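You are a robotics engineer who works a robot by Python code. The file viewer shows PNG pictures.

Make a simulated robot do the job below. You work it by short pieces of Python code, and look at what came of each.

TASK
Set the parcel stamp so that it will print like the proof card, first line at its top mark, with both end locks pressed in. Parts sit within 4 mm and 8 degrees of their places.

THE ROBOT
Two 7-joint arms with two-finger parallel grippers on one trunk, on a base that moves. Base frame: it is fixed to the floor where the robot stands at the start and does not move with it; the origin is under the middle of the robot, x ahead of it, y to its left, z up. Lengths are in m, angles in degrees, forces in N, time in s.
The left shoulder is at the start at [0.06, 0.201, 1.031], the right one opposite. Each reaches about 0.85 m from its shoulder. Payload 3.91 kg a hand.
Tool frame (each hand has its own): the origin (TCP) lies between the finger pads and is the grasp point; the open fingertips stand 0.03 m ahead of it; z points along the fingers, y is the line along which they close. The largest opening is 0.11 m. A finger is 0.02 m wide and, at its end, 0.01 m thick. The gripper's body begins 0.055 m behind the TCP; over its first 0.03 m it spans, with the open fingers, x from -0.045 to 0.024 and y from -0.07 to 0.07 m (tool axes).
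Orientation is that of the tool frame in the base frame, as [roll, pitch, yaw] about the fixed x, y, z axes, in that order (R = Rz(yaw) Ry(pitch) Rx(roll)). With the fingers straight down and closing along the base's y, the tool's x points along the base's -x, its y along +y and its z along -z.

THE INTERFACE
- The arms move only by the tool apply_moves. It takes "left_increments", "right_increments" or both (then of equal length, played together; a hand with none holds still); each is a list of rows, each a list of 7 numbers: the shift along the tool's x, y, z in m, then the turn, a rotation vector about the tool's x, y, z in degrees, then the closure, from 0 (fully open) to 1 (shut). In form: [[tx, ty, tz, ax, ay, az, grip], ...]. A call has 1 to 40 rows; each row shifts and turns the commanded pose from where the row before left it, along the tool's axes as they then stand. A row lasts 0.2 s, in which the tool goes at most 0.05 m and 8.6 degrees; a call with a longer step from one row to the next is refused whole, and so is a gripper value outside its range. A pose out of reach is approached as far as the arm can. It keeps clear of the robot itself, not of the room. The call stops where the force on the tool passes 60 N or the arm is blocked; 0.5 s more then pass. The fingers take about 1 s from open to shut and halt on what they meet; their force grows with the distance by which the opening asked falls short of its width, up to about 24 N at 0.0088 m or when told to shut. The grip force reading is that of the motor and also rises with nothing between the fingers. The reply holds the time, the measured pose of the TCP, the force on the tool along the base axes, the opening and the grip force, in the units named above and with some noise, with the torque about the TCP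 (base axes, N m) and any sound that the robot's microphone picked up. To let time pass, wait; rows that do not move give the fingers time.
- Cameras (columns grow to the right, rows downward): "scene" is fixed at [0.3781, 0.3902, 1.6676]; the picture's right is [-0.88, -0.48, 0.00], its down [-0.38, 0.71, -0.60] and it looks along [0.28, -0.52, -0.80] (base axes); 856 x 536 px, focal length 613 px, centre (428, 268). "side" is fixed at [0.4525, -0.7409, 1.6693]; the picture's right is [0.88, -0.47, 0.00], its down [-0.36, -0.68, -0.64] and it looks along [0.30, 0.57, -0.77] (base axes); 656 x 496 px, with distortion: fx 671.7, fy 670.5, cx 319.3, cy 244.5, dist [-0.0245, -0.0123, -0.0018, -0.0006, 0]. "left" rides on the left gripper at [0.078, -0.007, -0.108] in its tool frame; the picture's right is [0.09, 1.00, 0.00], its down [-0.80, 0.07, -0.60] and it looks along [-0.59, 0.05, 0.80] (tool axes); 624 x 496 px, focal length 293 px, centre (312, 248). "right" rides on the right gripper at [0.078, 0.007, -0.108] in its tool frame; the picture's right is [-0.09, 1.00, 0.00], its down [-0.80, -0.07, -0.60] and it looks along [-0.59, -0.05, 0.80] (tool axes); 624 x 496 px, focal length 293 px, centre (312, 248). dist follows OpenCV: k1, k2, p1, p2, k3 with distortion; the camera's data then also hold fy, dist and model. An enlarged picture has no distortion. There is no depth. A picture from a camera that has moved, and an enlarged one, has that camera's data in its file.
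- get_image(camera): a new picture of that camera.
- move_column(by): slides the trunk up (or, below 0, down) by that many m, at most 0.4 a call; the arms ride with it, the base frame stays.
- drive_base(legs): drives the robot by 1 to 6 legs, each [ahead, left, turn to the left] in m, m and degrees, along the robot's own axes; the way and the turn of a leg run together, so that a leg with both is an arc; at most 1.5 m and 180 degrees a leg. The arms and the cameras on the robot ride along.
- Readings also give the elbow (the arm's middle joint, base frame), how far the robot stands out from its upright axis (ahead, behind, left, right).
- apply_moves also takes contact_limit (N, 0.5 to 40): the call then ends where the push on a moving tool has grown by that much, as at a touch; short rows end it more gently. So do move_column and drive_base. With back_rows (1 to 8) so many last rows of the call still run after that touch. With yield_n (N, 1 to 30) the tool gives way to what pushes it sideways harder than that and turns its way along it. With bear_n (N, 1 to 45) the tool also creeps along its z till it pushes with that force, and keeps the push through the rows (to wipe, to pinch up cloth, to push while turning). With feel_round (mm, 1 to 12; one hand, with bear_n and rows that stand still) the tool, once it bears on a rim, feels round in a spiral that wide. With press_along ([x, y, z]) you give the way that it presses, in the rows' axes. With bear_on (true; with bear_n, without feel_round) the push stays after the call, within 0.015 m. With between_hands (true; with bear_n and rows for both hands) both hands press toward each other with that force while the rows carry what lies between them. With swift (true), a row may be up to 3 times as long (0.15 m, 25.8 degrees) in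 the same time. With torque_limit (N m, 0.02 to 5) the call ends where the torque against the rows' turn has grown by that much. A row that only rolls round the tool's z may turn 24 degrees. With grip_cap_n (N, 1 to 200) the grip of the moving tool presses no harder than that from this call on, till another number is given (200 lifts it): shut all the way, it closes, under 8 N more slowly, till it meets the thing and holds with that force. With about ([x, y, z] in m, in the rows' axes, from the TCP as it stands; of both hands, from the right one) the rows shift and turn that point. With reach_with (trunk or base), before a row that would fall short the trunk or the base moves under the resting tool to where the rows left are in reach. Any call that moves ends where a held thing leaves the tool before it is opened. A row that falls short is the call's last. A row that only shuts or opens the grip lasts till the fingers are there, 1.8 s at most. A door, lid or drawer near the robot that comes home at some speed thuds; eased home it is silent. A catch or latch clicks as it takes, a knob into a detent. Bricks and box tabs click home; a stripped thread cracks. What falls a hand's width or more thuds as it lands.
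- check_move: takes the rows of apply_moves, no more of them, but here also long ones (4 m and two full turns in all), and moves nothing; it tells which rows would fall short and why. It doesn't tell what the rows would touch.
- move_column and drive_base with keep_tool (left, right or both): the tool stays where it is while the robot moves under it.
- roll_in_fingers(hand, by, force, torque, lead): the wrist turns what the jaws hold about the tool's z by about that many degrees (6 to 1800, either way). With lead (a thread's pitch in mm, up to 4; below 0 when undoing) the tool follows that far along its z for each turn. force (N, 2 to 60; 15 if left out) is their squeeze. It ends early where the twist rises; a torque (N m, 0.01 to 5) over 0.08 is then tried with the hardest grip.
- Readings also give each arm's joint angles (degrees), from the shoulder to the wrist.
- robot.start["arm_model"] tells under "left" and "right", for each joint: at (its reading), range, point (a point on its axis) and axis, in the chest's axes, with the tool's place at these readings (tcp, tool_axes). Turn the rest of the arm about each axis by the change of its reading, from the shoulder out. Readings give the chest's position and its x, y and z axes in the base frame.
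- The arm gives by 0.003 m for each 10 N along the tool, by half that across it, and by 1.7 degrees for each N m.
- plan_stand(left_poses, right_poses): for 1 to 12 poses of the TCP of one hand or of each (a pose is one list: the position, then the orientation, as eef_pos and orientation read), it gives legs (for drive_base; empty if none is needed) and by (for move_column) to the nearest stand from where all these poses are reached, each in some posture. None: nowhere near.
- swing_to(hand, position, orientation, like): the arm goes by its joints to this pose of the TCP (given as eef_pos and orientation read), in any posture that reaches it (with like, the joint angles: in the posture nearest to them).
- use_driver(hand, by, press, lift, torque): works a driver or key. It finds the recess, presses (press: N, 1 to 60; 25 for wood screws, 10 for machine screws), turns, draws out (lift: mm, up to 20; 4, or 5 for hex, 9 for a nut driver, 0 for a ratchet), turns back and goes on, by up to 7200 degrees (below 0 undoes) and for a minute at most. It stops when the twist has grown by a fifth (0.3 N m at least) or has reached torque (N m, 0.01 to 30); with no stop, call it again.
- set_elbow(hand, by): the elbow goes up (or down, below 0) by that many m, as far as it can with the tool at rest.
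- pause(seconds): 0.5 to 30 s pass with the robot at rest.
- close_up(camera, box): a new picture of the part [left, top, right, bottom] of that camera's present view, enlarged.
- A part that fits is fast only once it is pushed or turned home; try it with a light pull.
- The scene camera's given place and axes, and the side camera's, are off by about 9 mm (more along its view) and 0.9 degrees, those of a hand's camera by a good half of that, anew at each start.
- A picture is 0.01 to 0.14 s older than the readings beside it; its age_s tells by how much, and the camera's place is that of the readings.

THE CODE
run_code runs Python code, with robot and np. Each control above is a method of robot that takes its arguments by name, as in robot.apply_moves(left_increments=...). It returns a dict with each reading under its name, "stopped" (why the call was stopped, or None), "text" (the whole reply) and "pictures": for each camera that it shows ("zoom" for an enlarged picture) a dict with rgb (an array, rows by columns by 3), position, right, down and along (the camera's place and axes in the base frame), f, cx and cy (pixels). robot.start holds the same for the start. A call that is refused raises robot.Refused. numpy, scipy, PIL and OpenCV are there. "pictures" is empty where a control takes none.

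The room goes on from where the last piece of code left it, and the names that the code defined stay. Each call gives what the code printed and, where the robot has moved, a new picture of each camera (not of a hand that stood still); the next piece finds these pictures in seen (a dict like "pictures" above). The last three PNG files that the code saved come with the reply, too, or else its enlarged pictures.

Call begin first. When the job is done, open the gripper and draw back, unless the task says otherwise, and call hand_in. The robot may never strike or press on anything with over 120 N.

Request:
begin()

```text
The code runs in /workdir/runs/start0.
time_s: 0.0
left_eef_pos: [0.476, 0.0987, 1.0828]
left_orientation: [180.0, -0.2, 180.0]
left_force: [0.1, -0.5, -0.4]
left_torque: [-0.01, 0.03, 0.0]
left_gripper_width: 0.1102
left_grip_force: 0.0
left_joint angles: [-26.1, 27.5, -3.2, 79.9, -17.1, 81.2, 27.1]
left_elbow: [0.2003, 0.2385, 1.3368]
right_eef_pos: [0.3791, -0.2327, 1.0748]
right_orientation: [179.9, -0.1, 180.0]
right_force: [1.0, 1.4, 0.0]
right_torque: [0.03, 0.02, 0.0]
right_gripper_width: 0.1103
right_grip_force: 0.0
right_joint angles: [-9.6, 4.2, 0.4, 103.0, -20.3, 77.3, 15.3]
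right_elbow: [0.0859, -0.3109, 1.3479]
trunk travel left (down, up): [-0.475, 0.115]
robot x, y, heading: [-0.0012, 0.0022, 0.0]
stands out: [0.527, 0.287, 0.31, 0.382]
chest position: [0.0031, -0.0012, 1.0306]
chest axes: [[1.0, 0.0, -0.0016], [0.0, 1.0, 0.0003], [0.0016, -0.0003, 1.0]]
at 0 s; pictures: scene, right, left, side
```

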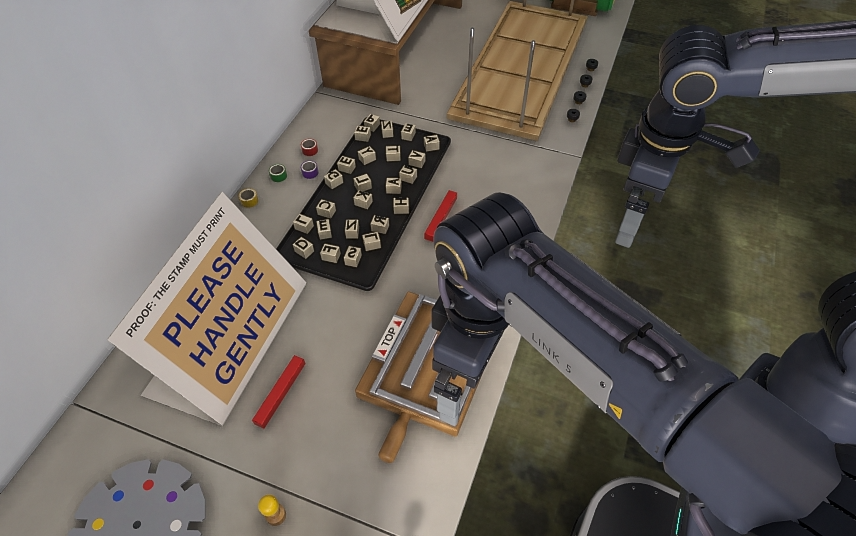

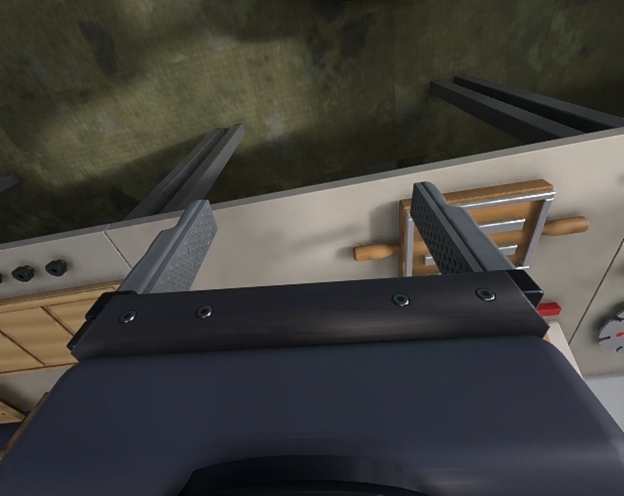

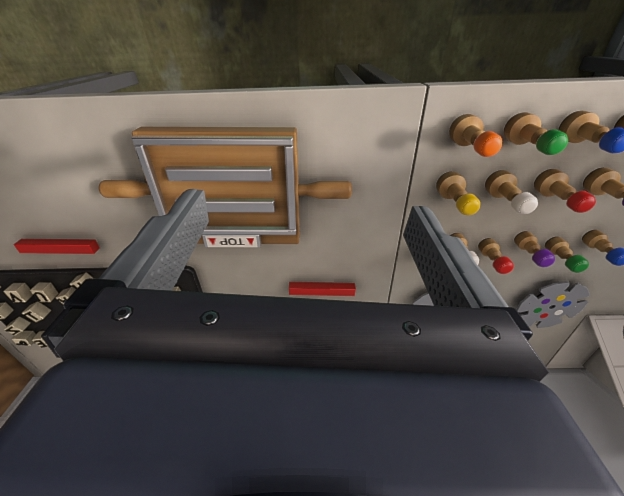

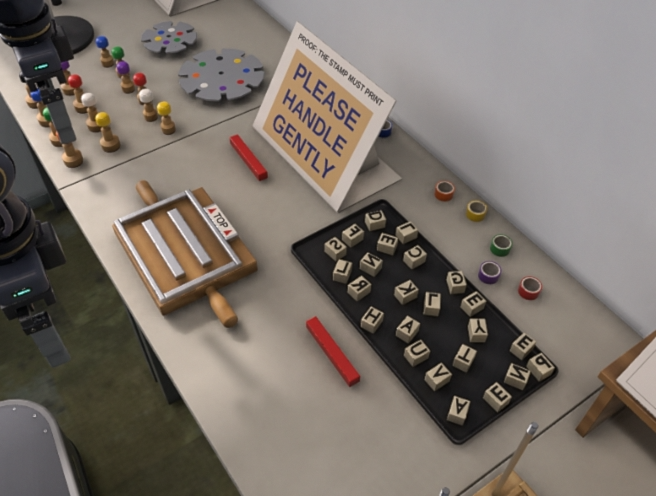

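```python
import json
print({k:(v if k not in('pictures','text','arm_model') else '...') for k,v in robot.start.items()})
print(robot.start['arm_model'])
for k,p in robot.start['pictures'].items():
    print(k,{a:b for a,b in p.items() if a!='rgb'})
from PIL import Image
def save(r,name,key='zoom'):
    Image.fromarray(r['pictures'][key]['rgb']).save(name)
r=robot.close_up(camera='side',box=[280,190,570,450]); save(r,'a.png'); print({a:b for a,b in r['pictures']['zoom'].items() if a!='rgb'}, r['pictures']['zoom']['rgb'].shape)
r=robot.close_up(camera='scene',box=[270,100,470,300]); save(r,'b.png')
r=robot.close_up(camera='side',box=[100,165,280,335]); save(r,'c.png')
```

```text
{'stopped': None, 'text': '...', 'time_s': 0.0, 'left_eef_pos': [0.476, 0.0987, 1.0828], 'left_orientation': [180.0, -0.2, 180.0], 'left_force': [0.1, -0.5, -0.4], 'left_torque': [-0.01, 0.03, 0.0], 'left_gripper_width': 0.1102, 'left_grip_force': 0.0, 'left_joint angles': [-26.1, 27.5, -3.2, 79.9, -17.1, 81.2, 27.1], 'left_elbow': [0.2003, 0.2385, 1.3368], 'right_eef_pos': [0.3791, -0.2327, 1.0748], 'right_orientation': [179.9, -0.1, 180.0], 'right_force': [1.0, 1.4, 0.0], 'right_torque': [0.03, 0.02, 0.0], 'right_gripper_width': 0.1103, 'right_grip_force': 0.0, 'right_joint angles': [-9.6, 4.2, 0.4, 103.0, -20.3, 77.3, 15.3], 'right_elbow': [0.0859, -0.3109, 1.3479], 'trunk travel left (down, up)': [-0.475, 0.115], 'robot x, y, heading': [-0.0012, 0.0022, 0.0], 'stands out': [0.527, 0.287, 0.31, 0.382], 'chest position': [0.0031, -0.0012, 1.0306], 'chest axes': [[1.0, 0.0, -0.0016], [0.0, 1.0, 0.0003], [0.0016, -0.0003, 1.0]], 'pictures': '...', 'arm_model': '...'}
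{'left': {'at': [-26.14, 27.46, -3.18, 79.9, -17.13, 81.19, 27.13], 'range': [[-129.0, 129.0], [-84.0, 118.0], [-147.0, 147.0], [2.0, 152.0], [-164.0, 164.0], [-115.0, 115.0], [-172.0, 172.0]], 'point': [[0.0586, 0.1465, -0.1509], [0.0584, 0.2018, 0.0002], [0.1002, 0.2133, 0.0919], [0.1978, 0.2402, 0.3057], [0.2857, 0.1952, 0.2907], [0.4723, 0.0996, 0.2586], [0.4725, 0.0996, 0.1886]], 'axis': [[-0.0015, 0.3432, 0.9393], [0.4411, 0.8432, -0.3074], [-0.4126, -0.1137, -0.9038], [0.3962, 0.871, -0.2904], [-0.8799, 0.4506, 0.151], [0.4559, 0.89, 0.0007], [-0.0022, 0.0004, 1.0]], 'slides': [False, False, False, False, False, False, False], 'tcp': [0.4728, 0.0995, 0.0536], 'tool_axes': [[-1.0, -0.0001, -0.0022], [-0.0001, 1.0, -0.0004], [0.0022, -0.0004, -1.0]]}, 'right': {'at': [-9.56, 4.17, 0.43, 102.98, -20.28, 77.25, 15.27], 'range': [[-129.0, 129.0], [-84.0, 118.0], [-147.0, 147.0], [2.0, 152.0], [-164.0, 164.0], [-115.0, 115.0], [-172.0, 172.0]], 'point': [[0.0586, -0.1459, -0.1508], [0.0584, -0.201, 0.0004], [0.0655, -0.2345, 0.0958], [0.0821, -0.3127, 0.3185], [0.1761, -0.2871, 0.2967], [0.3758, -0.2326, 0.2503], [0.376, -0.2326, 0.1803]], 'axis': [[0.0015, 0.3426, -0.9395], [-0.1666, 0.9264, 0.3376], [0.0702, -0.3303, 0.9413], [-0.174, 0.9251, 0.3376], [0.9414, 0.2568, -0.2186], [-0.2634, 0.9647, -0.0007], [0.0022, -0.0001, -1.0]], 'slides': [False, False, False, False, False, False, False], 'tcp': [0.3763, -0.2326, 0.0453], 'tool_axes': [[-1.0, -0.0001, -0.0022], [-0.0001, 1.0, -0.0001], [0.0022, -0.0001, -1.0]]}}
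scene {'position': array([0.3781, 0.3902, 1.6676]), 'right': array([-0.8796, -0.4757,  0.    ]), 'down': array([-0.3822,  0.7068, -0.5952]), 'along': array([ 0.2831, -0.5236, -0.8036]), 'f': 612.6, 'cx': 428.0, 'cy': 268.0, 'age_s': 0.069}
right {'position': array([ 0.3027, -0.2264,  1.1841]), 'right': array([ 0.0887,  0.996 , -0.    ]), 'down': array([ 0.8012, -0.0715,  0.5941]), 'along': array([ 0.5917, -0.0527, -0.8044]), 'f': 292.8, 'cx': 312.0, 'cy': 248.0, 'age_s': 0.034}
left {'position': array([0.398 , 0.0932, 1.1899]), 'right': array([-8.800e-02,  9.961e-01, -9.000e-04]), 'down': array([0.802 , 0.0713, 0.5931]), 'along': array([ 0.5908,  0.0514, -0.8051]), 'f': 292.8, 'cx': 312.0, 'cy': 248.0, 'age_s': 0.015}
side {'position': array([ 0.4525, -0.7409,  1.6693]), 'right': array([ 0.8815, -0.4722,  0.    ]), 'down': array([-0.3617, -0.6752, -0.6428]), 'along': array([ 0.3036,  0.5666, -0.766 ]), 'f': 671.7, 'cx': 319.3, 'cy': 244.5, 'fy': 670.5, 'dist': array([-0.0245, -0.0123, -0.0018, -0.0006,  0.    ]), 'model': 'radial', 'age_s': 0.118}
{'position': array([ 0.4525, -0.7409,  1.6693]), 'right': array([ 0.8815, -0.4722,  0.    ]), 'down': array([-0.3617, -0.6752, -0.6428]), 'along': array([ 0.3036,  0.5666, -0.766 ]), 'f': 1283.5, 'cx': 123.9, 'cy': 104.3, 'age_s': 0.118} (502, 656, 3)
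at 0 s; pictures: a.png, b.png, c.png
```

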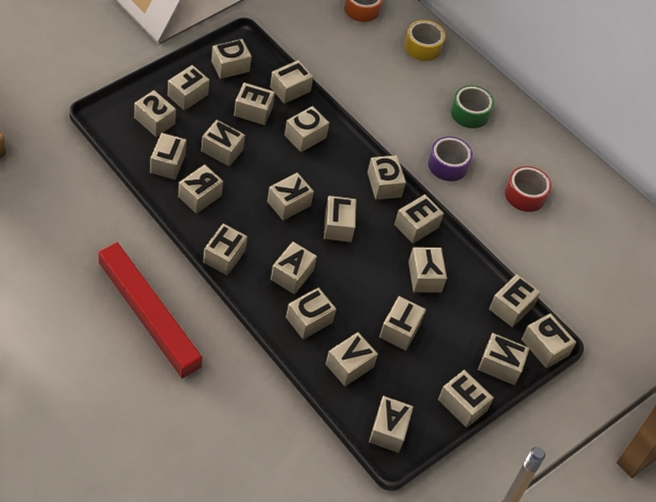

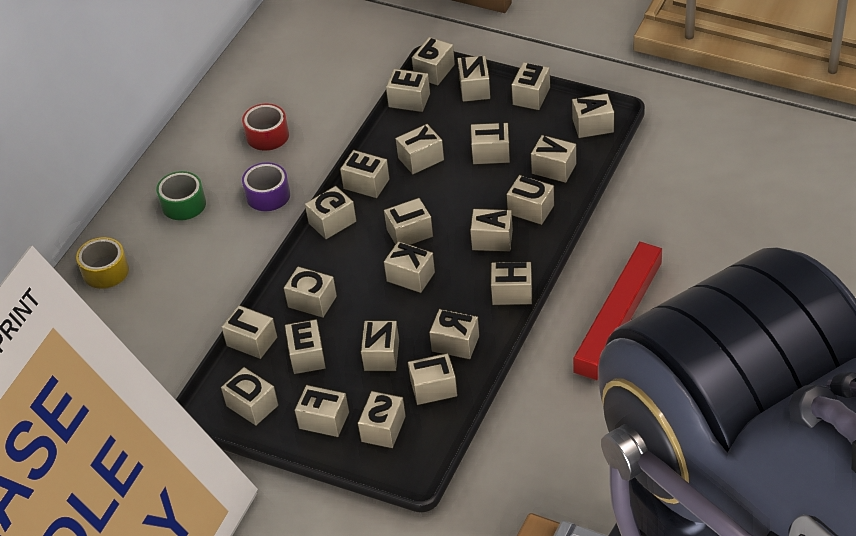

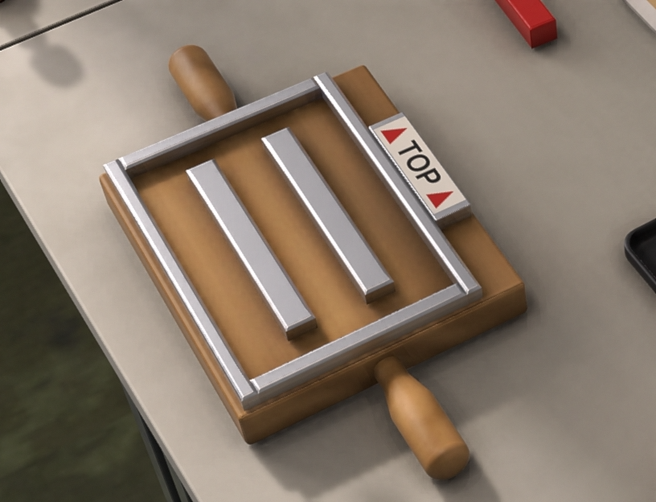

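```python
import cv2, pickle
from scipy.spatial.transform import Rotation as Rot
from scipy.optimize import least_squares
np.set_printoptions(precision=4,suppress=True,linewidth=160)
def ray(p,u,v):
    x=(u-p['cx'])/p['f']; y=(v-p['cy'])/p.get('fy',p['f'])
    if 'dist' in p:
        K=np.array([[p['f'],0,p['cx']],[0,p['fy'],p['cy']],[0,0,1]])
        x,y=cv2.undistortPoints(np.array([[[u,v]]],float),K,np.array(p['dist']))[0,0]
    d=x*np.array(p['right'])+y*np.array(p['down'])+np.array(p['along'])
    return np.array(p['position']),d/np.linalg.norm(d)
def onz(p,u,v,z):
    o,d=ray(p,u,v); return o+d*(z-o[2])/d[2]
def tri(obs):
    A=np.zeros((3,3));b=np.zeros(3)
    for p,u,v in obs:
        o,d=ray(p,u,v);M=np.eye(3)-np.outer(d,d);A+=M;b+=M@o
    X=np.linalg.solve(A,b)
    return X,[round(float(np.linalg.norm(np.cross(X-ray(p,u,v)[0],ray(p,u,v)[1]))),4) for p,u,v in obs]
S=robot.start['pictures']
print('D',tri([(S['scene'],302,245),(S['side'],375,217)]))
print('A',tri([(S['scene'],432,140),(S['side'],458,406)]))
print('P',tri([(S['scene'],372,118),(S['side'],542,361)]))
print('TOP',tri([(S['scene'],389,338),(S['side'],221,221),(S['left'],232,241)]))
print('lockL end',tri([(S['scene'],259,420),(S['side'],234,138),(S['left'],355,286)]))
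print('lockL end2',tri([(S['scene'],299,357),(S['side'],263,173),(S['left'],289,285)]))
print('table corner',tri([(S['side'],60,189),(S['left'],427,84)]))
r=robot.close_up(camera='left',box=[90,100,370,300]); save(r,'a.png')
r=robot.close_up(camera='scene',box=[100,180,330,440]); save(r,'b.png')
```

```text
D (array([ 0.9011, -0.1025,  0.8175]), [0.0021, 0.0021])
A (array([ 0.825 , -0.457 ,  0.8136]), [0.002, 0.002])
P (array([ 0.9718, -0.4575,  0.8141]), [0.0006, 0.0006])
TOP (array([ 0.6599, -0.0032,  0.835 ]), [0.0006, 0.0029, 0.0031])
lockL end (array([0.7654, 0.1998, 0.8114]), [0.0048, 0.0089, 0.0098])
lockL end2 (array([0.7739, 0.0846, 0.8115]), [0.0028, 0.0091, 0.0098])
table corner (array([0.4384, 0.2285, 0.8101]), [0.0047, 0.0047])
at 0 s; pictures: a.png, b.png
```

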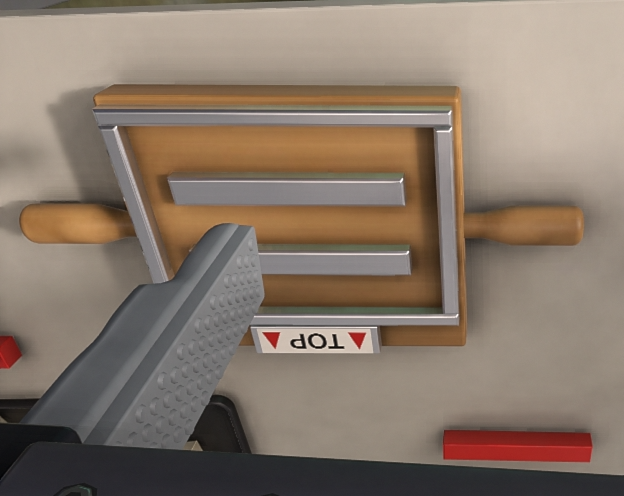

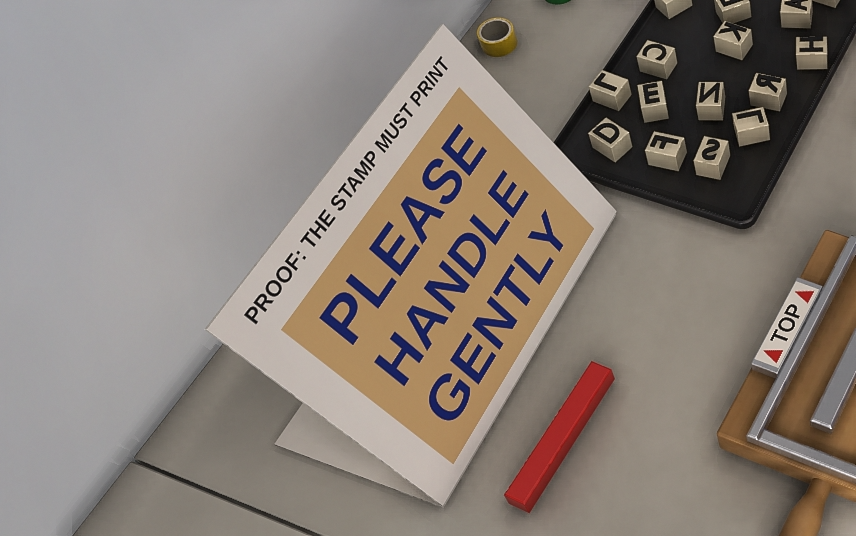

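```python
import time
P=[[0.97,-0.457,0.81,180,0,180],[0.825,-0.457,0.81,180,0,180],[0.9,-0.1,0.81,180,0,180],[0.53,0.05,0.84,180,0,180],[0.62,-0.05,0.84,180,0,180]]
for Q in [P,P[:1],P[2:],P[3:]]:
    try:
        r=robot.plan_stand(right_poses=Q); print(r['text'])
    except Exception as e: print(e)
print(onz(S['side'],60,189,0.797),onz(S['side'],245,496,0.797),onz(S['scene'],455,535,0.797),onz(S['scene'],583,157,0.797))
print('base',onz(S['scene'],610,480,0.3),onz(S['scene'],580,525,0.3),onz(S['side'],55,420,0.3))
r=robot.close_up(camera='scene',box=[500,280,856,536]); save(r,'a.png')
r=robot.close_up(camera='side',box=[0,250,300,496]); save(r,'b.png')
```

```text
legs: [[0.375, -0.15, 0.0], [0.0, 0.0, 30.0]]
by: -0.2
legs: [[0.45, -0.15, 0.0]]
by: 0.1
legs: [[0.225, 0.0, 0.0], [0.0, 0.0, 30.0]]
by: 0.1
legs: [[0.075, 0.075, 0.0]]
by: 0.0
[0.4429 0.2447 0.797 ] [ 0.5123 -0.4259  0.797 ] [0.4418 0.1965 0.797 ] [ 0.5405 -0.5758  0.797 ]
base [ 0.2284 -0.1792  0.3   ] [ 0.2541 -0.0579  0.3   ] [0.2463 0.1012 0.3   ]
at 0 s; pictures: scene, side, a.png, b.png
```

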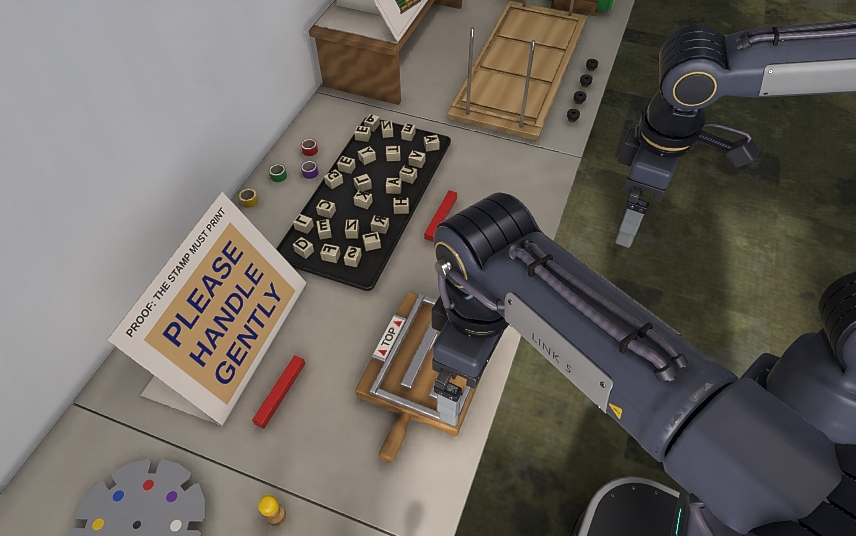

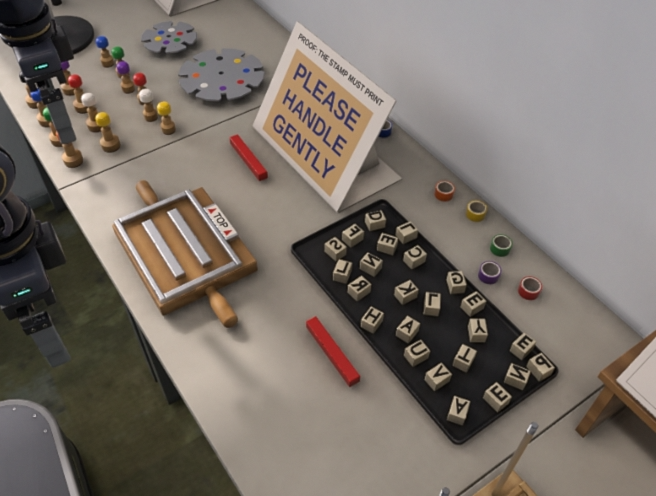

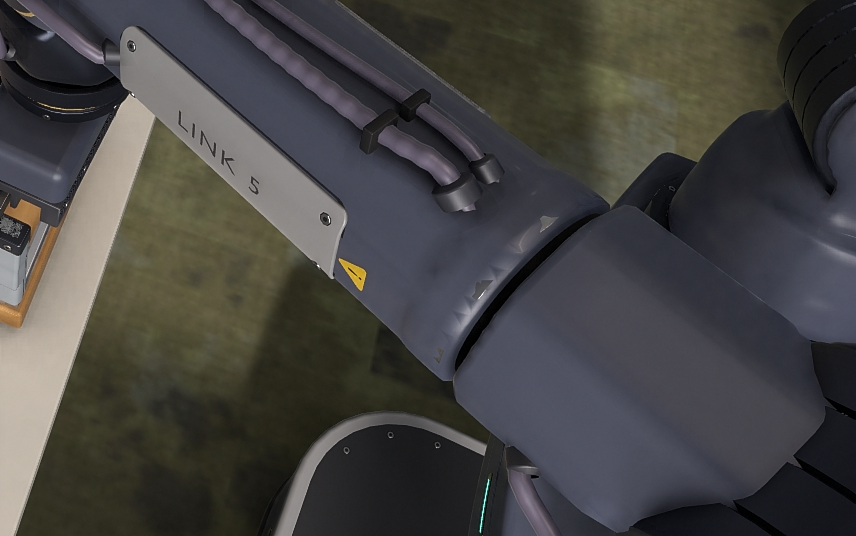

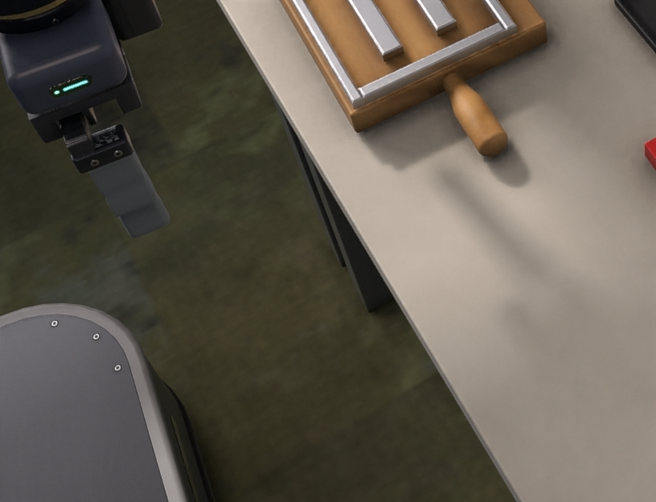

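```python
ST={'r':robot.start}
GR={'left':0.0,'right':0.0}
def upd(r):
    ST['r']=r; return r
def Rm(o): return Rot.from_euler('xyz',o,degrees=True).as_matrix()
def pose(h,r=None):
    r=r or ST['r']; return np.array(r[h+'_eef_pos']),Rm(r[h+'_orientation'])
def Rdown(yaw,tilt=0):
    # yaw: heading of the tool's -x (camera's view direction); tilt: fingers lean toward that heading
    return Rot.from_euler('z',yaw,degrees=True).as_matrix()@Rot.from_euler('y',-tilt,degrees=True).as_matrix()@np.diag([-1.,1,-1])
def eul(R): return Rot.from_matrix(R).as_euler('xyz',degrees=True).tolist()
def mkrows(p0,R0,p1,R1,g,step=0.04,astep=8.0,nmin=1):
    rv=Rot.from_matrix(R0.T@R1).as_rotvec()
    n=max(nmin,int(np.ceil(np.linalg.norm(p1-p0)/step)),int(np.ceil(np.degrees(np.linalg.norm(rv))/astep)))
    rows=[];R=R0.copy();dR=Rot.from_rotvec(rv/n).as_matrix()
    for i in range(n):
        rows.append([*(R.T@(p1-p0)/n).tolist(),*np.degrees(rv/n).tolist(),float(g)]);R=R@dR
    return rows
def brief(h,r=None):
    r=r or ST['r']
    print(h,'t',r['time_s'],'pos',r[h+'_eef_pos'],'ori',r[h+'_orientation'],'F',r[h+'_force'],'w',r[h+'_gripper_width'],'gf',r[h+'_grip_force'],'q',r[h+'_joint angles'],'STOP:'+str(r['stopped']) if r['stopped'] else '')
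def goto(h,p=None,R=None,g=None,step=0.04,astep=8.0,v=True,**kw):
    p0,R0=pose(h)
    p=p0 if p is None else np.array(p,float); R=R0 if R is None else R
    if g is not None: GR[h]=g
    rows=mkrows(p0,R0,p,R,GR[h],step,astep)
    for i in range(0,len(rows),40):
        r=upd(robot.apply_moves(**{h+'_increments':rows[i:i+40]},**kw))
        if r['stopped']: break
    if v or r['stopped']: brief(h)
    return r
def chk(h,p,R):
    p0,R0=pose(h); rows=mkrows(p0,R0,np.array(p,float),R,GR[h],0.1,20)
    return robot.check_move(**{h+'_increments':rows})['text']
print(chk('right',[0.42,-0.3,1.1],Rdown(150)))
print(chk('right',[0.42,-0.3,1.1],Rdown(-150)))
r=goto('right',[0.42,-0.3,1.1],Rdown(-150))
print(r['text'])
```

```text
every row is in reach
every row is in reach
right t 4.9 pos [0.4207, -0.2987, 1.1008] ori [179.8, -0.1, 30.4] F [-0.3, 0.2, 0.0] w 0.1103 gf 0.0 q [-10.8, 8.4, -11.9, 89.7, -18.5, 82.0, 151.2] 
time_s: 4.9
left_eef_pos: [0.4757, 0.0986, 1.0832]
left_orientation: [180.0, -0.2, 180.0]
left_force: [0.0, 0.8, 0.3]
left_torque: [-0.02, -0.03, 0.0]
left_gripper_width: 0.1102
left_grip_force: 0.1
left_joint angles: [-26.2, 27.4, -3.2, 79.9, -17.1, 81.3, 27.1]
left_elbow: [0.2003, 0.2385, 1.3368]
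right_eef_pos: [0.4207, -0.2987, 1.1008]
right_orientation: [179.8, -0.1, 30.4]
right_force: [-0.3, 0.2, 0.0]
right_torque: [0.0, 0.01, -0.01]
right_gripper_width: 0.1103
right_grip_force: 0.0
right_joint angles: [-10.8, 8.4, -11.9, 89.7, -18.5, 82.0, 151.2]
right_elbow: [0.1105, -0.3055, 1.351]
right joints allow a turn about the tool's z of: [20.0, -330.0]
trunk travel left (down, up): [-0.475, 0.115]
robot x, y, heading: [-0.0012, 0.0022, 0.0]
stands out: [0.527, 0.287, 0.31, 0.367]
chest position: [0.0032, -0.0013, 1.0306]
chest axes: [[1.0, 0.0, -0.0017], [0.0, 1.0, 0.0004], [0.0017, -0.0004, 1.0]]
at 5 s; pictures: scene, right, side
```

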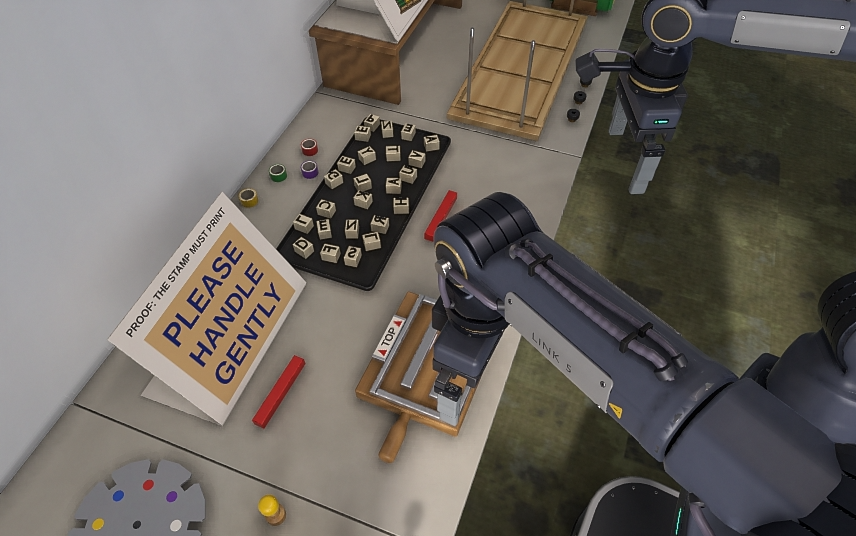

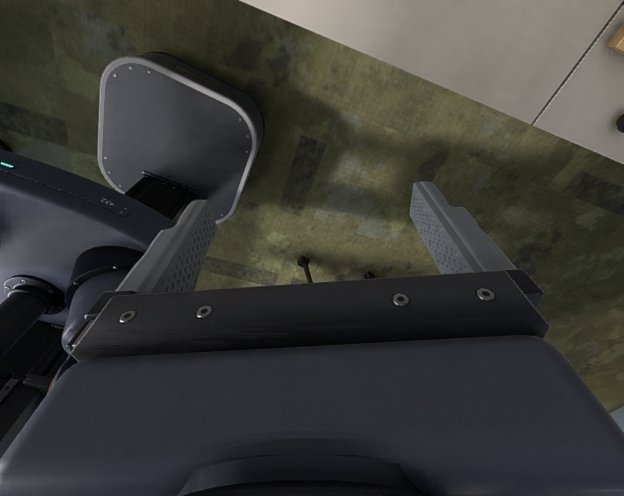

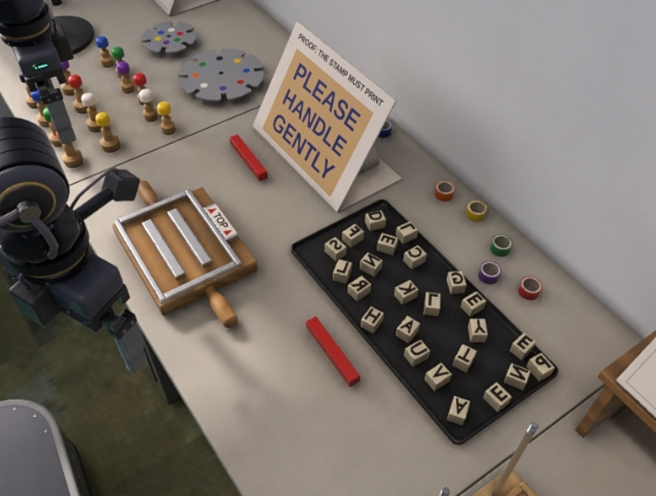

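```python
V1=seen['right']
print(chk('right',[0.30,-0.48,1.05],Rdown(-235,30)))
print(chk('right',[0.30,-0.48,1.05],Rdown(-165,30)))
r=goto('right',[0.42,-0.32,1.08],Rdown(-165,35))
```

```text
every row is in reach
every row is in reach
right t 6.4 pos [0.4175, -0.3217, 1.0792] ori [-179.7, 34.9, 14.7] F [-0.6, 0.0, 0.3] w 0.1103 gf 0.0 q [-9.7, 29.8, -17.6, 72.1, -22.2, 110.8, 161.4]
at 6 s; pictures: scene, right, side
```

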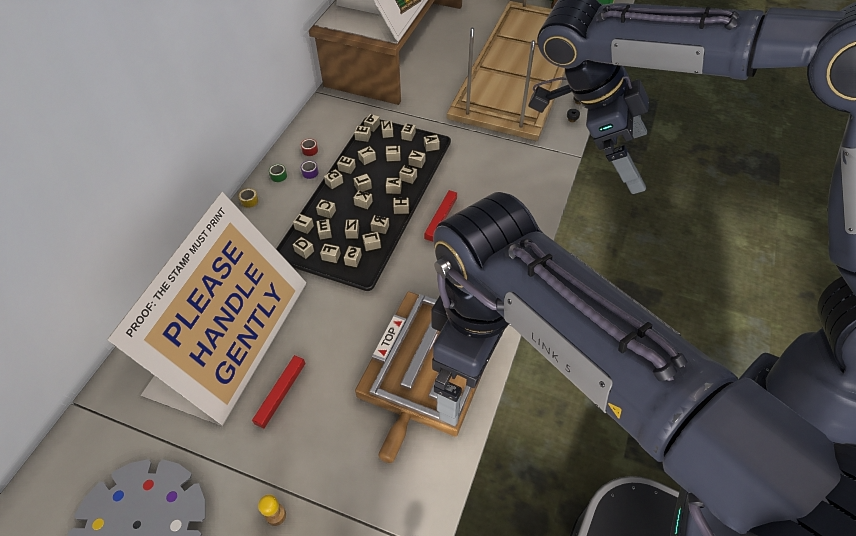

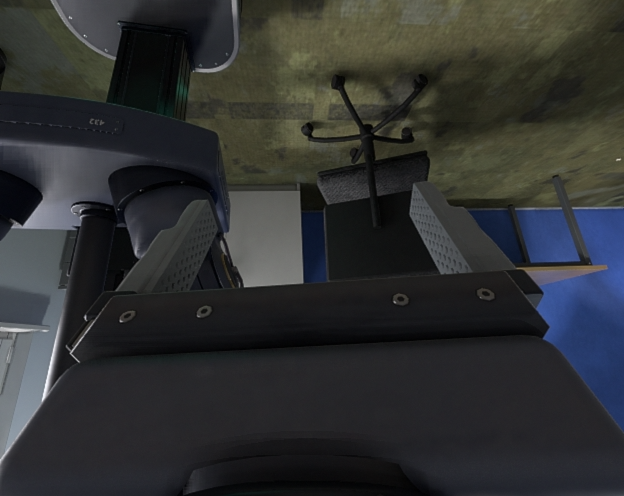

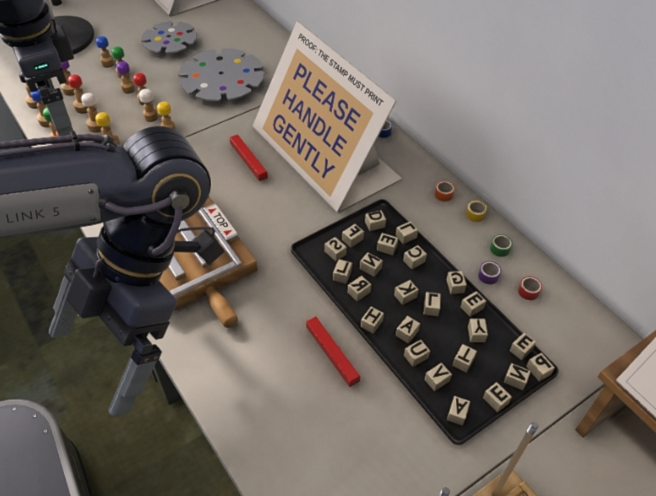

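```python
V2=seen['right']
print('logo',tri([(V1,108,200),(V2,96,122)]))
print('col foot front corners',tri([(V1,141,176),(V2,122,27)]),tri([(V1,192,192),(V2,186,34)]))
def enl(p,box,name,k=3):
    im=Image.fromarray(p['rgb']).crop(box); im=im.resize((im.width*k,im.height*k),Image.LANCZOS); im.save(name)
enl(V1,(0,40,280,300),'a.png'); enl(V2,(0,0,280,300),'b.png')
for (u,v) in [(135,52),(108,62),(258,112),(98,150),(220,222)]: print('base',onz(V1,u,v,0.3))
print('legs',onz(S['right'],432,84,0),onz(S['right'],458,78,0),onz(S['right'],243,125,0),onz(S['right'],222,129,0),onz(S['left'],337,67,0),onz(S['left'],133,73,0))
```

```text
logo (array([ 0.1992, -0.0912,  0.8409]), [0.002, 0.002])
col foot front corners (array([-0.1559,  0.1129,  0.1954]), [0.005, 0.005]) (array([-0.0964, -0.0838,  0.2667]), [0.0064, 0.0064])
base [0.2597 0.1301 0.3   ]
base [0.2064 0.192  0.3   ]
base [ 0.2589 -0.2039  0.3   ]
base [-0.0553  0.2077  0.3   ]
base [-0.1494 -0.2003  0.3   ]
legs [0.4894 0.1855 0.    ] [0.4786 0.2737 0.    ] [ 0.5658 -0.5156  0.    ] [ 0.5731 -0.5998  0.    ] [0.4869 0.187  0.    ] [ 0.5677 -0.523   0.    ]
at 6 s; pictures: a.png, b.png
```

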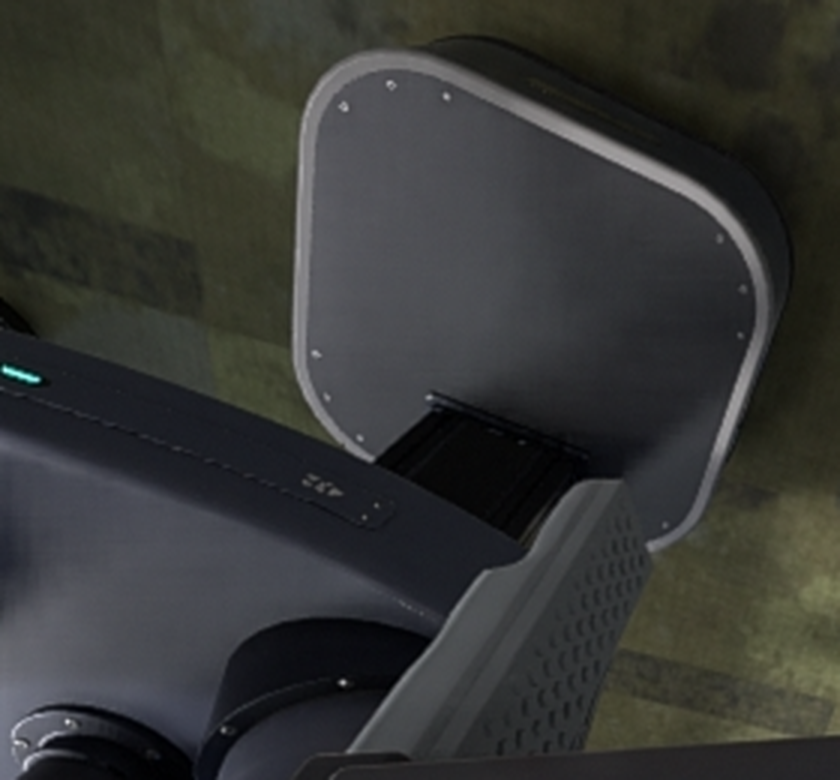

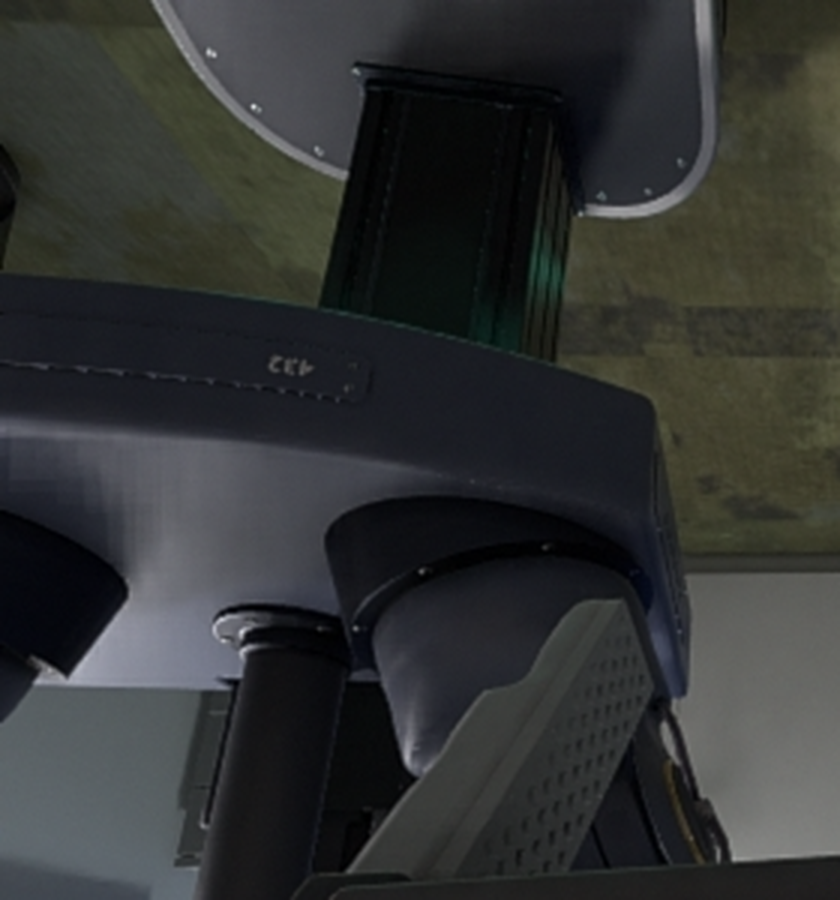

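```python
AM=robot.start['arm_model']
def fk(h,q):
    m=AM[h];T=np.eye(4);pts=[]
    for i in range(7):
        a=np.array(m['axis'][i]);a/=np.linalg.norm(a);p=np.array(m['point'][i])
        pts.append((T@np.r_[p,1])[:3])
        R=Rot.from_rotvec(a*np.radians(q[i]-m['at'][i])).as_matrix()
        M=np.eye(4);M[:3,:3]=R;M[:3,3]=p-R@p;T=T@M
    return (T@np.r_[m['tcp'],1])[:3],T[:3,:3]@np.array(m['tool_axes']).T,pts
for q4 in [2,10,20,30,40,60,100,130,152]:
    q=list(AM['right']['at']);q[3]=q4
    _,_,pts=fk('right',q);print(q4,np.linalg.norm(pts[5]-pts[1]))
r=goto('right',[0.36,-0.30,1.08],Rdown(0))
print(chk('left',[0.15,0.52,1.05],Rdown(20)))
r=goto('left',[0.35,0.40,1.08],Rdown(10))
r=goto('left',[0.15,0.52,1.05],Rdown(20))
print(r['text'])
```

```text
2 0.6498475755193538
10 0.6474775149584141
20 0.6400890472130384
30 0.6278374208763161
40 0.6108163767279287
60 0.563022887700029
100 0.41825619103009465
130 0.2756931399459598
152 0.15925266352409834
right t 10.9 pos [0.3617, -0.2997, 1.0791] ori [-180.0, -0.1, -179.9] F [-0.1, -0.5, 0.3] w 0.1103 gf 0.1 q [-2.5, -0.8, -3.4, 102.9, -20.6, 78.5, 3.3] 
every row is in reach
left t 13.3 pos [0.352, 0.4024, 1.079] ori [179.9, 0.2, -170.1] F [-0.2, 0.4, -0.3] w 0.1102 gf 0.0 q [-1.2, -0.8, -20.2, 96.5, -19.7, 77.9, -6.1] 
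left t 15.0 pos [0.147, 0.5191, 1.0494] ori [-179.7, 0.1, -160.3] F [-0.3, 0.8, -0.2] w 0.1102 gf 0.1 q [10.0, -19.8, -42.5, 104.8, -25.8, 74.6, -29.4] 
time_s: 15.0
left_eef_pos: [0.147, 0.5191, 1.0494]
left_orientation: [-179.7, 0.1, -160.3]
left_force: [-0.3, 0.8, -0.2]
left_torque: [-0.01, -0.01, 0.01]
left_gripper_width: 0.1102
left_grip_force: 0.1
left_joint angles: [10.0, -19.8, -42.5, 104.8, -25.8, 74.6, -29.4]
left_elbow: [-0.0521, 0.2926, 1.3374]
right_eef_pos: [0.3609, -0.299, 1.0794]
right_orientation: [-179.9, -0.1, 179.9]
right_force: [-0.2, -0.5, 0.8]
right_torque: [-0.01, -0.03, 0.0]
right_gripper_width: 0.1103
right_grip_force: 0.0
right_joint angles: [-2.5, -0.7, -3.4, 102.9, -20.7, 78.4, 3.6]
right_elbow: [0.0547, -0.3166, 1.3494]
left joints allow a turn about the tool's z of: [180.0, -220.0]
trunk travel left (down, up): [-0.475, 0.115]
robot x, y, heading: [-0.0012, 0.0022, 0.0]
stands out: [0.406, 0.287, 0.588, 0.379]
chest position: [0.0016, 0.0001, 1.0318]
chest axes: [[1.0, -0.0001, -0.0005], [0.0001, 1.0, -0.0003], [0.0005, 0.0003, 1.0]]
at 15 s; pictures: scene, right, left, side
```

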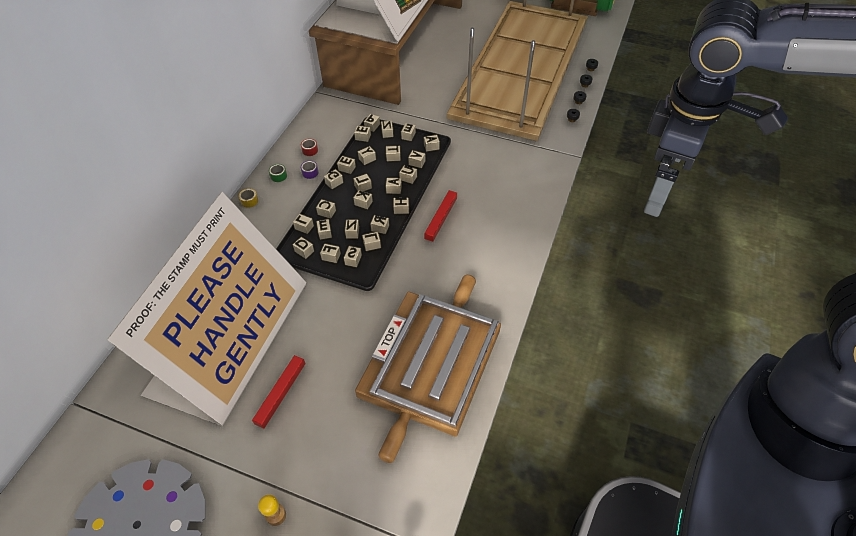

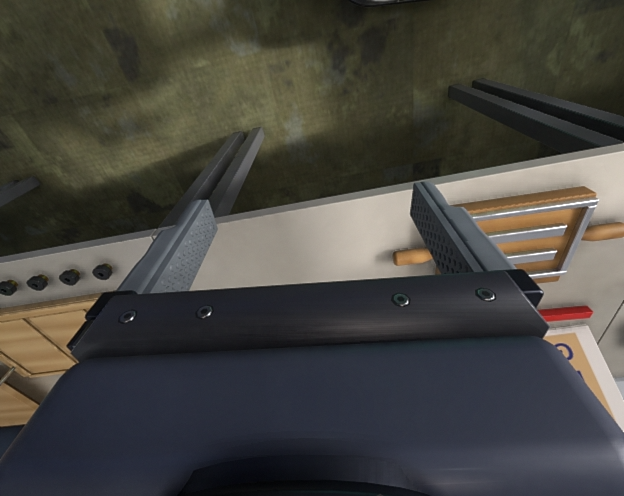

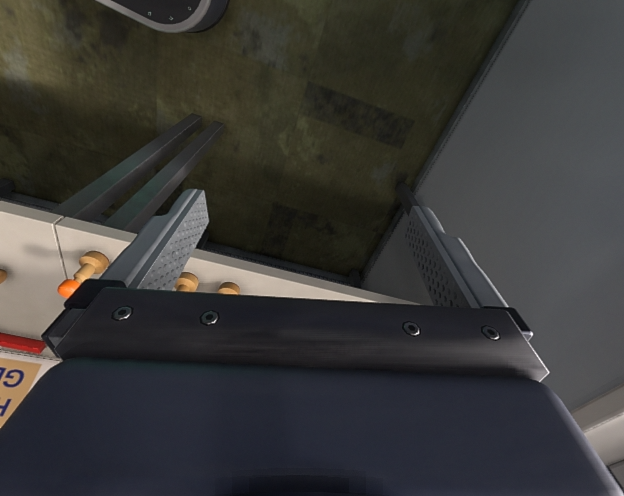

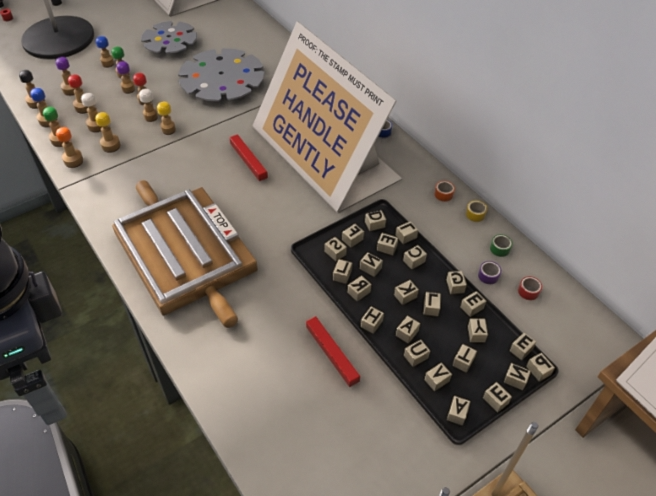

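```python
S0=dict(seen)
def onx(p,u,v,x):
    o,d=ray(p,u,v); return o+d*(x-o[0])/d[0]
print(onx(V2,96,101,0.2),onx(V2,96,149,0.2), tri([(V2,216,132),(V1,190,215)]))
r=upd(robot.move_column(by=0.08))
r=upd(robot.drive_base(legs=[[0.12,-0.22,0],[0,0,30]]))
print(r['robot x, y, heading'],r['stopped'])
r=upd(robot.drive_base(legs=[[0.104,-0.06,0]],contact_limit=15))
print(r['text'])
```

```text
[ 0.2    -0.0883  0.8092] [ 0.2    -0.1008  0.8825] (array([ 0.2732, -0.2309,  0.9055]), [0.0211, 0.0211])
[0.1221, -0.2226, 30.6] None
time_s: 23.0
left_eef_pos: [0.1013, 0.3006, 1.1295]
left_orientation: [-179.9, 0.0, -129.0]
left_force: [-0.6, 0.6, 0.1]
left_torque: [0.0, -0.02, 0.02]
left_gripper_width: 0.1102
left_grip_force: 0.1
left_joint angles: [10.3, -19.5, -42.1, 104.8, -25.8, 74.6, -28.8]
left_elbow: [0.0496, 0.0053, 1.4152]
right_eef_pos: [0.7022, -0.2909, 1.16]
right_orientation: [-179.9, -0.1, -149.3]
right_force: [0.0, -0.2, -1.0]
right_torque: [-0.05, -0.01, -0.01]
right_gripper_width: 0.1103
right_grip_force: 0.2
right_joint angles: [-4.2, -0.8, -5.0, 102.9, -20.7, 78.4, 3.6]
right_elbow: [0.4511, -0.4603, 1.4304]
trunk travel left (down, up): [-0.555, 0.035]
robot x, y, heading: [0.2414, -0.218, 30.7]
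stands out: [0.406, 0.287, 0.588, 0.379]
chest position: [0.2404, -0.2185, 1.1103]
chest axes: [[0.8588, 0.5122, -0.0004], [-0.5122, 0.8588, -0.0004], [0.0001, 0.0005, 1.0]]
at 23 s; pictures: scene, right, left, side
```

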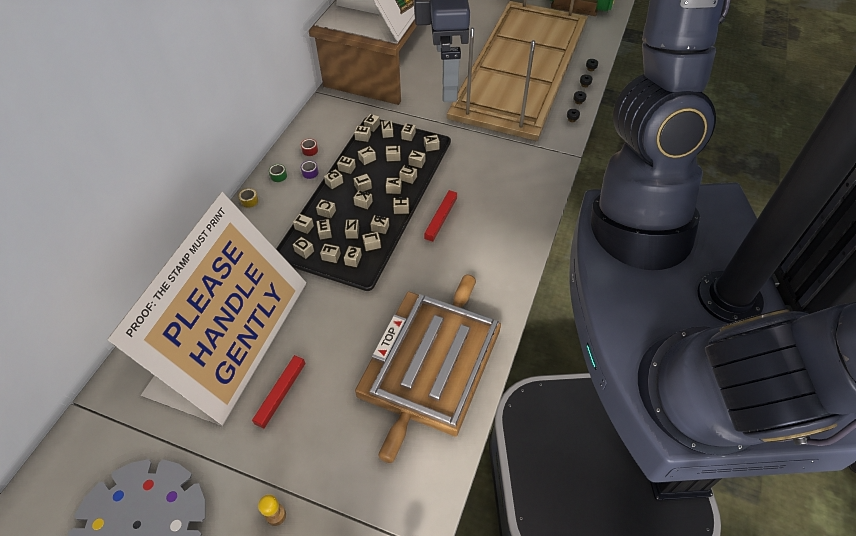

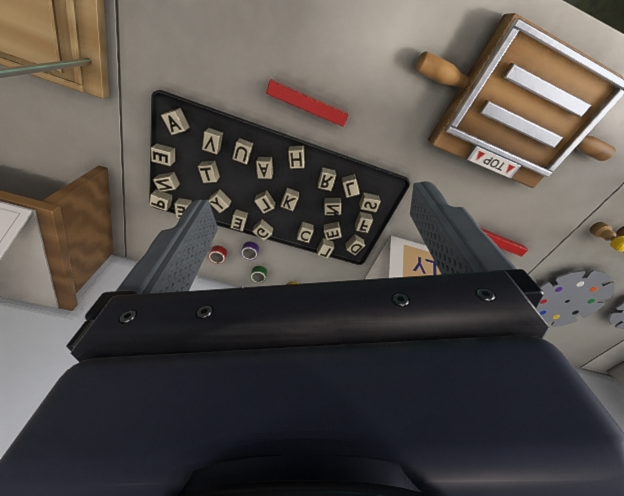

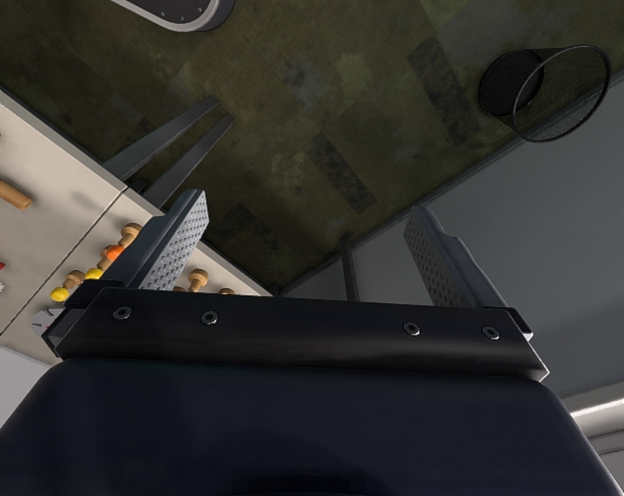

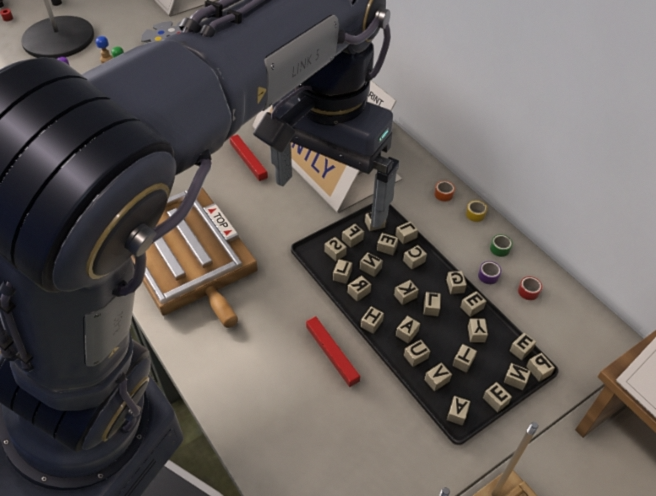

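```python
for n,a,b in [('topR',(222,192),(396,97)),('topL',(109,341),(297,22)),('botR',(306,283),(337,211)),('botL',(220,424),(253,125))]:
    print(n,tri([(S['scene'],*a),(S['side'],*b)]))
for p,y in [([0.972,-0.457,0.83],30),([0.972,-0.457,0.92],30),([0.93,-0.12,0.83],30),([0.93,-0.12,0.92],30),([0.53,-0.06,0.85],96),([0.53,0.05,0.85],96),([0.53,-0.06,0.85],-84),([0.53,0.05,0.85],-84),([0.62,0.06,0.85],96)]:
    print(p,y,chk('right',p,Rdown(y)))
r=goto('right',[0.66,-0.10,1.0],Rdown(96))
```

```text
topR (array([ 0.9673, -0.0299,  0.9927]), [0.0076, 0.0076])
topL (array([0.9265, 0.2412, 0.9913]), [0.0082, 0.0082])
botR (array([ 0.8573, -0.0464,  0.8007]), [0.0031, 0.0031])
botL (array([0.8191, 0.2262, 0.8082]), [0.0045, 0.0045])
[0.972, -0.457, 0.83] 30 every row is in reach
[0.972, -0.457, 0.92] 30 every row is in reach
[0.93, -0.12, 0.83] 30 every row is in reach
[0.93, -0.12, 0.92] 30 every row is in reach
[0.53, -0.06, 0.85] 96 every row is in reach
[0.53, 0.05, 0.85] 96 every row is in reach
[0.53, -0.06, 0.85] -84 every row is in reach
[0.53, 0.05, 0.85] -84 every row is in reach
[0.62, 0.06, 0.85] 96 every row is in reach
right t 25.9 pos [0.663, -0.0995, 0.9969] ori [-179.9, 0.1, -83.8] F [0.1, -0.2, -0.6] w 0.1103 gf 0.0 q [-12.0, 31.0, 7.0, 107.5, -29.3, 51.9, -26.8]
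at 26 s; pictures: scene, right, side
```

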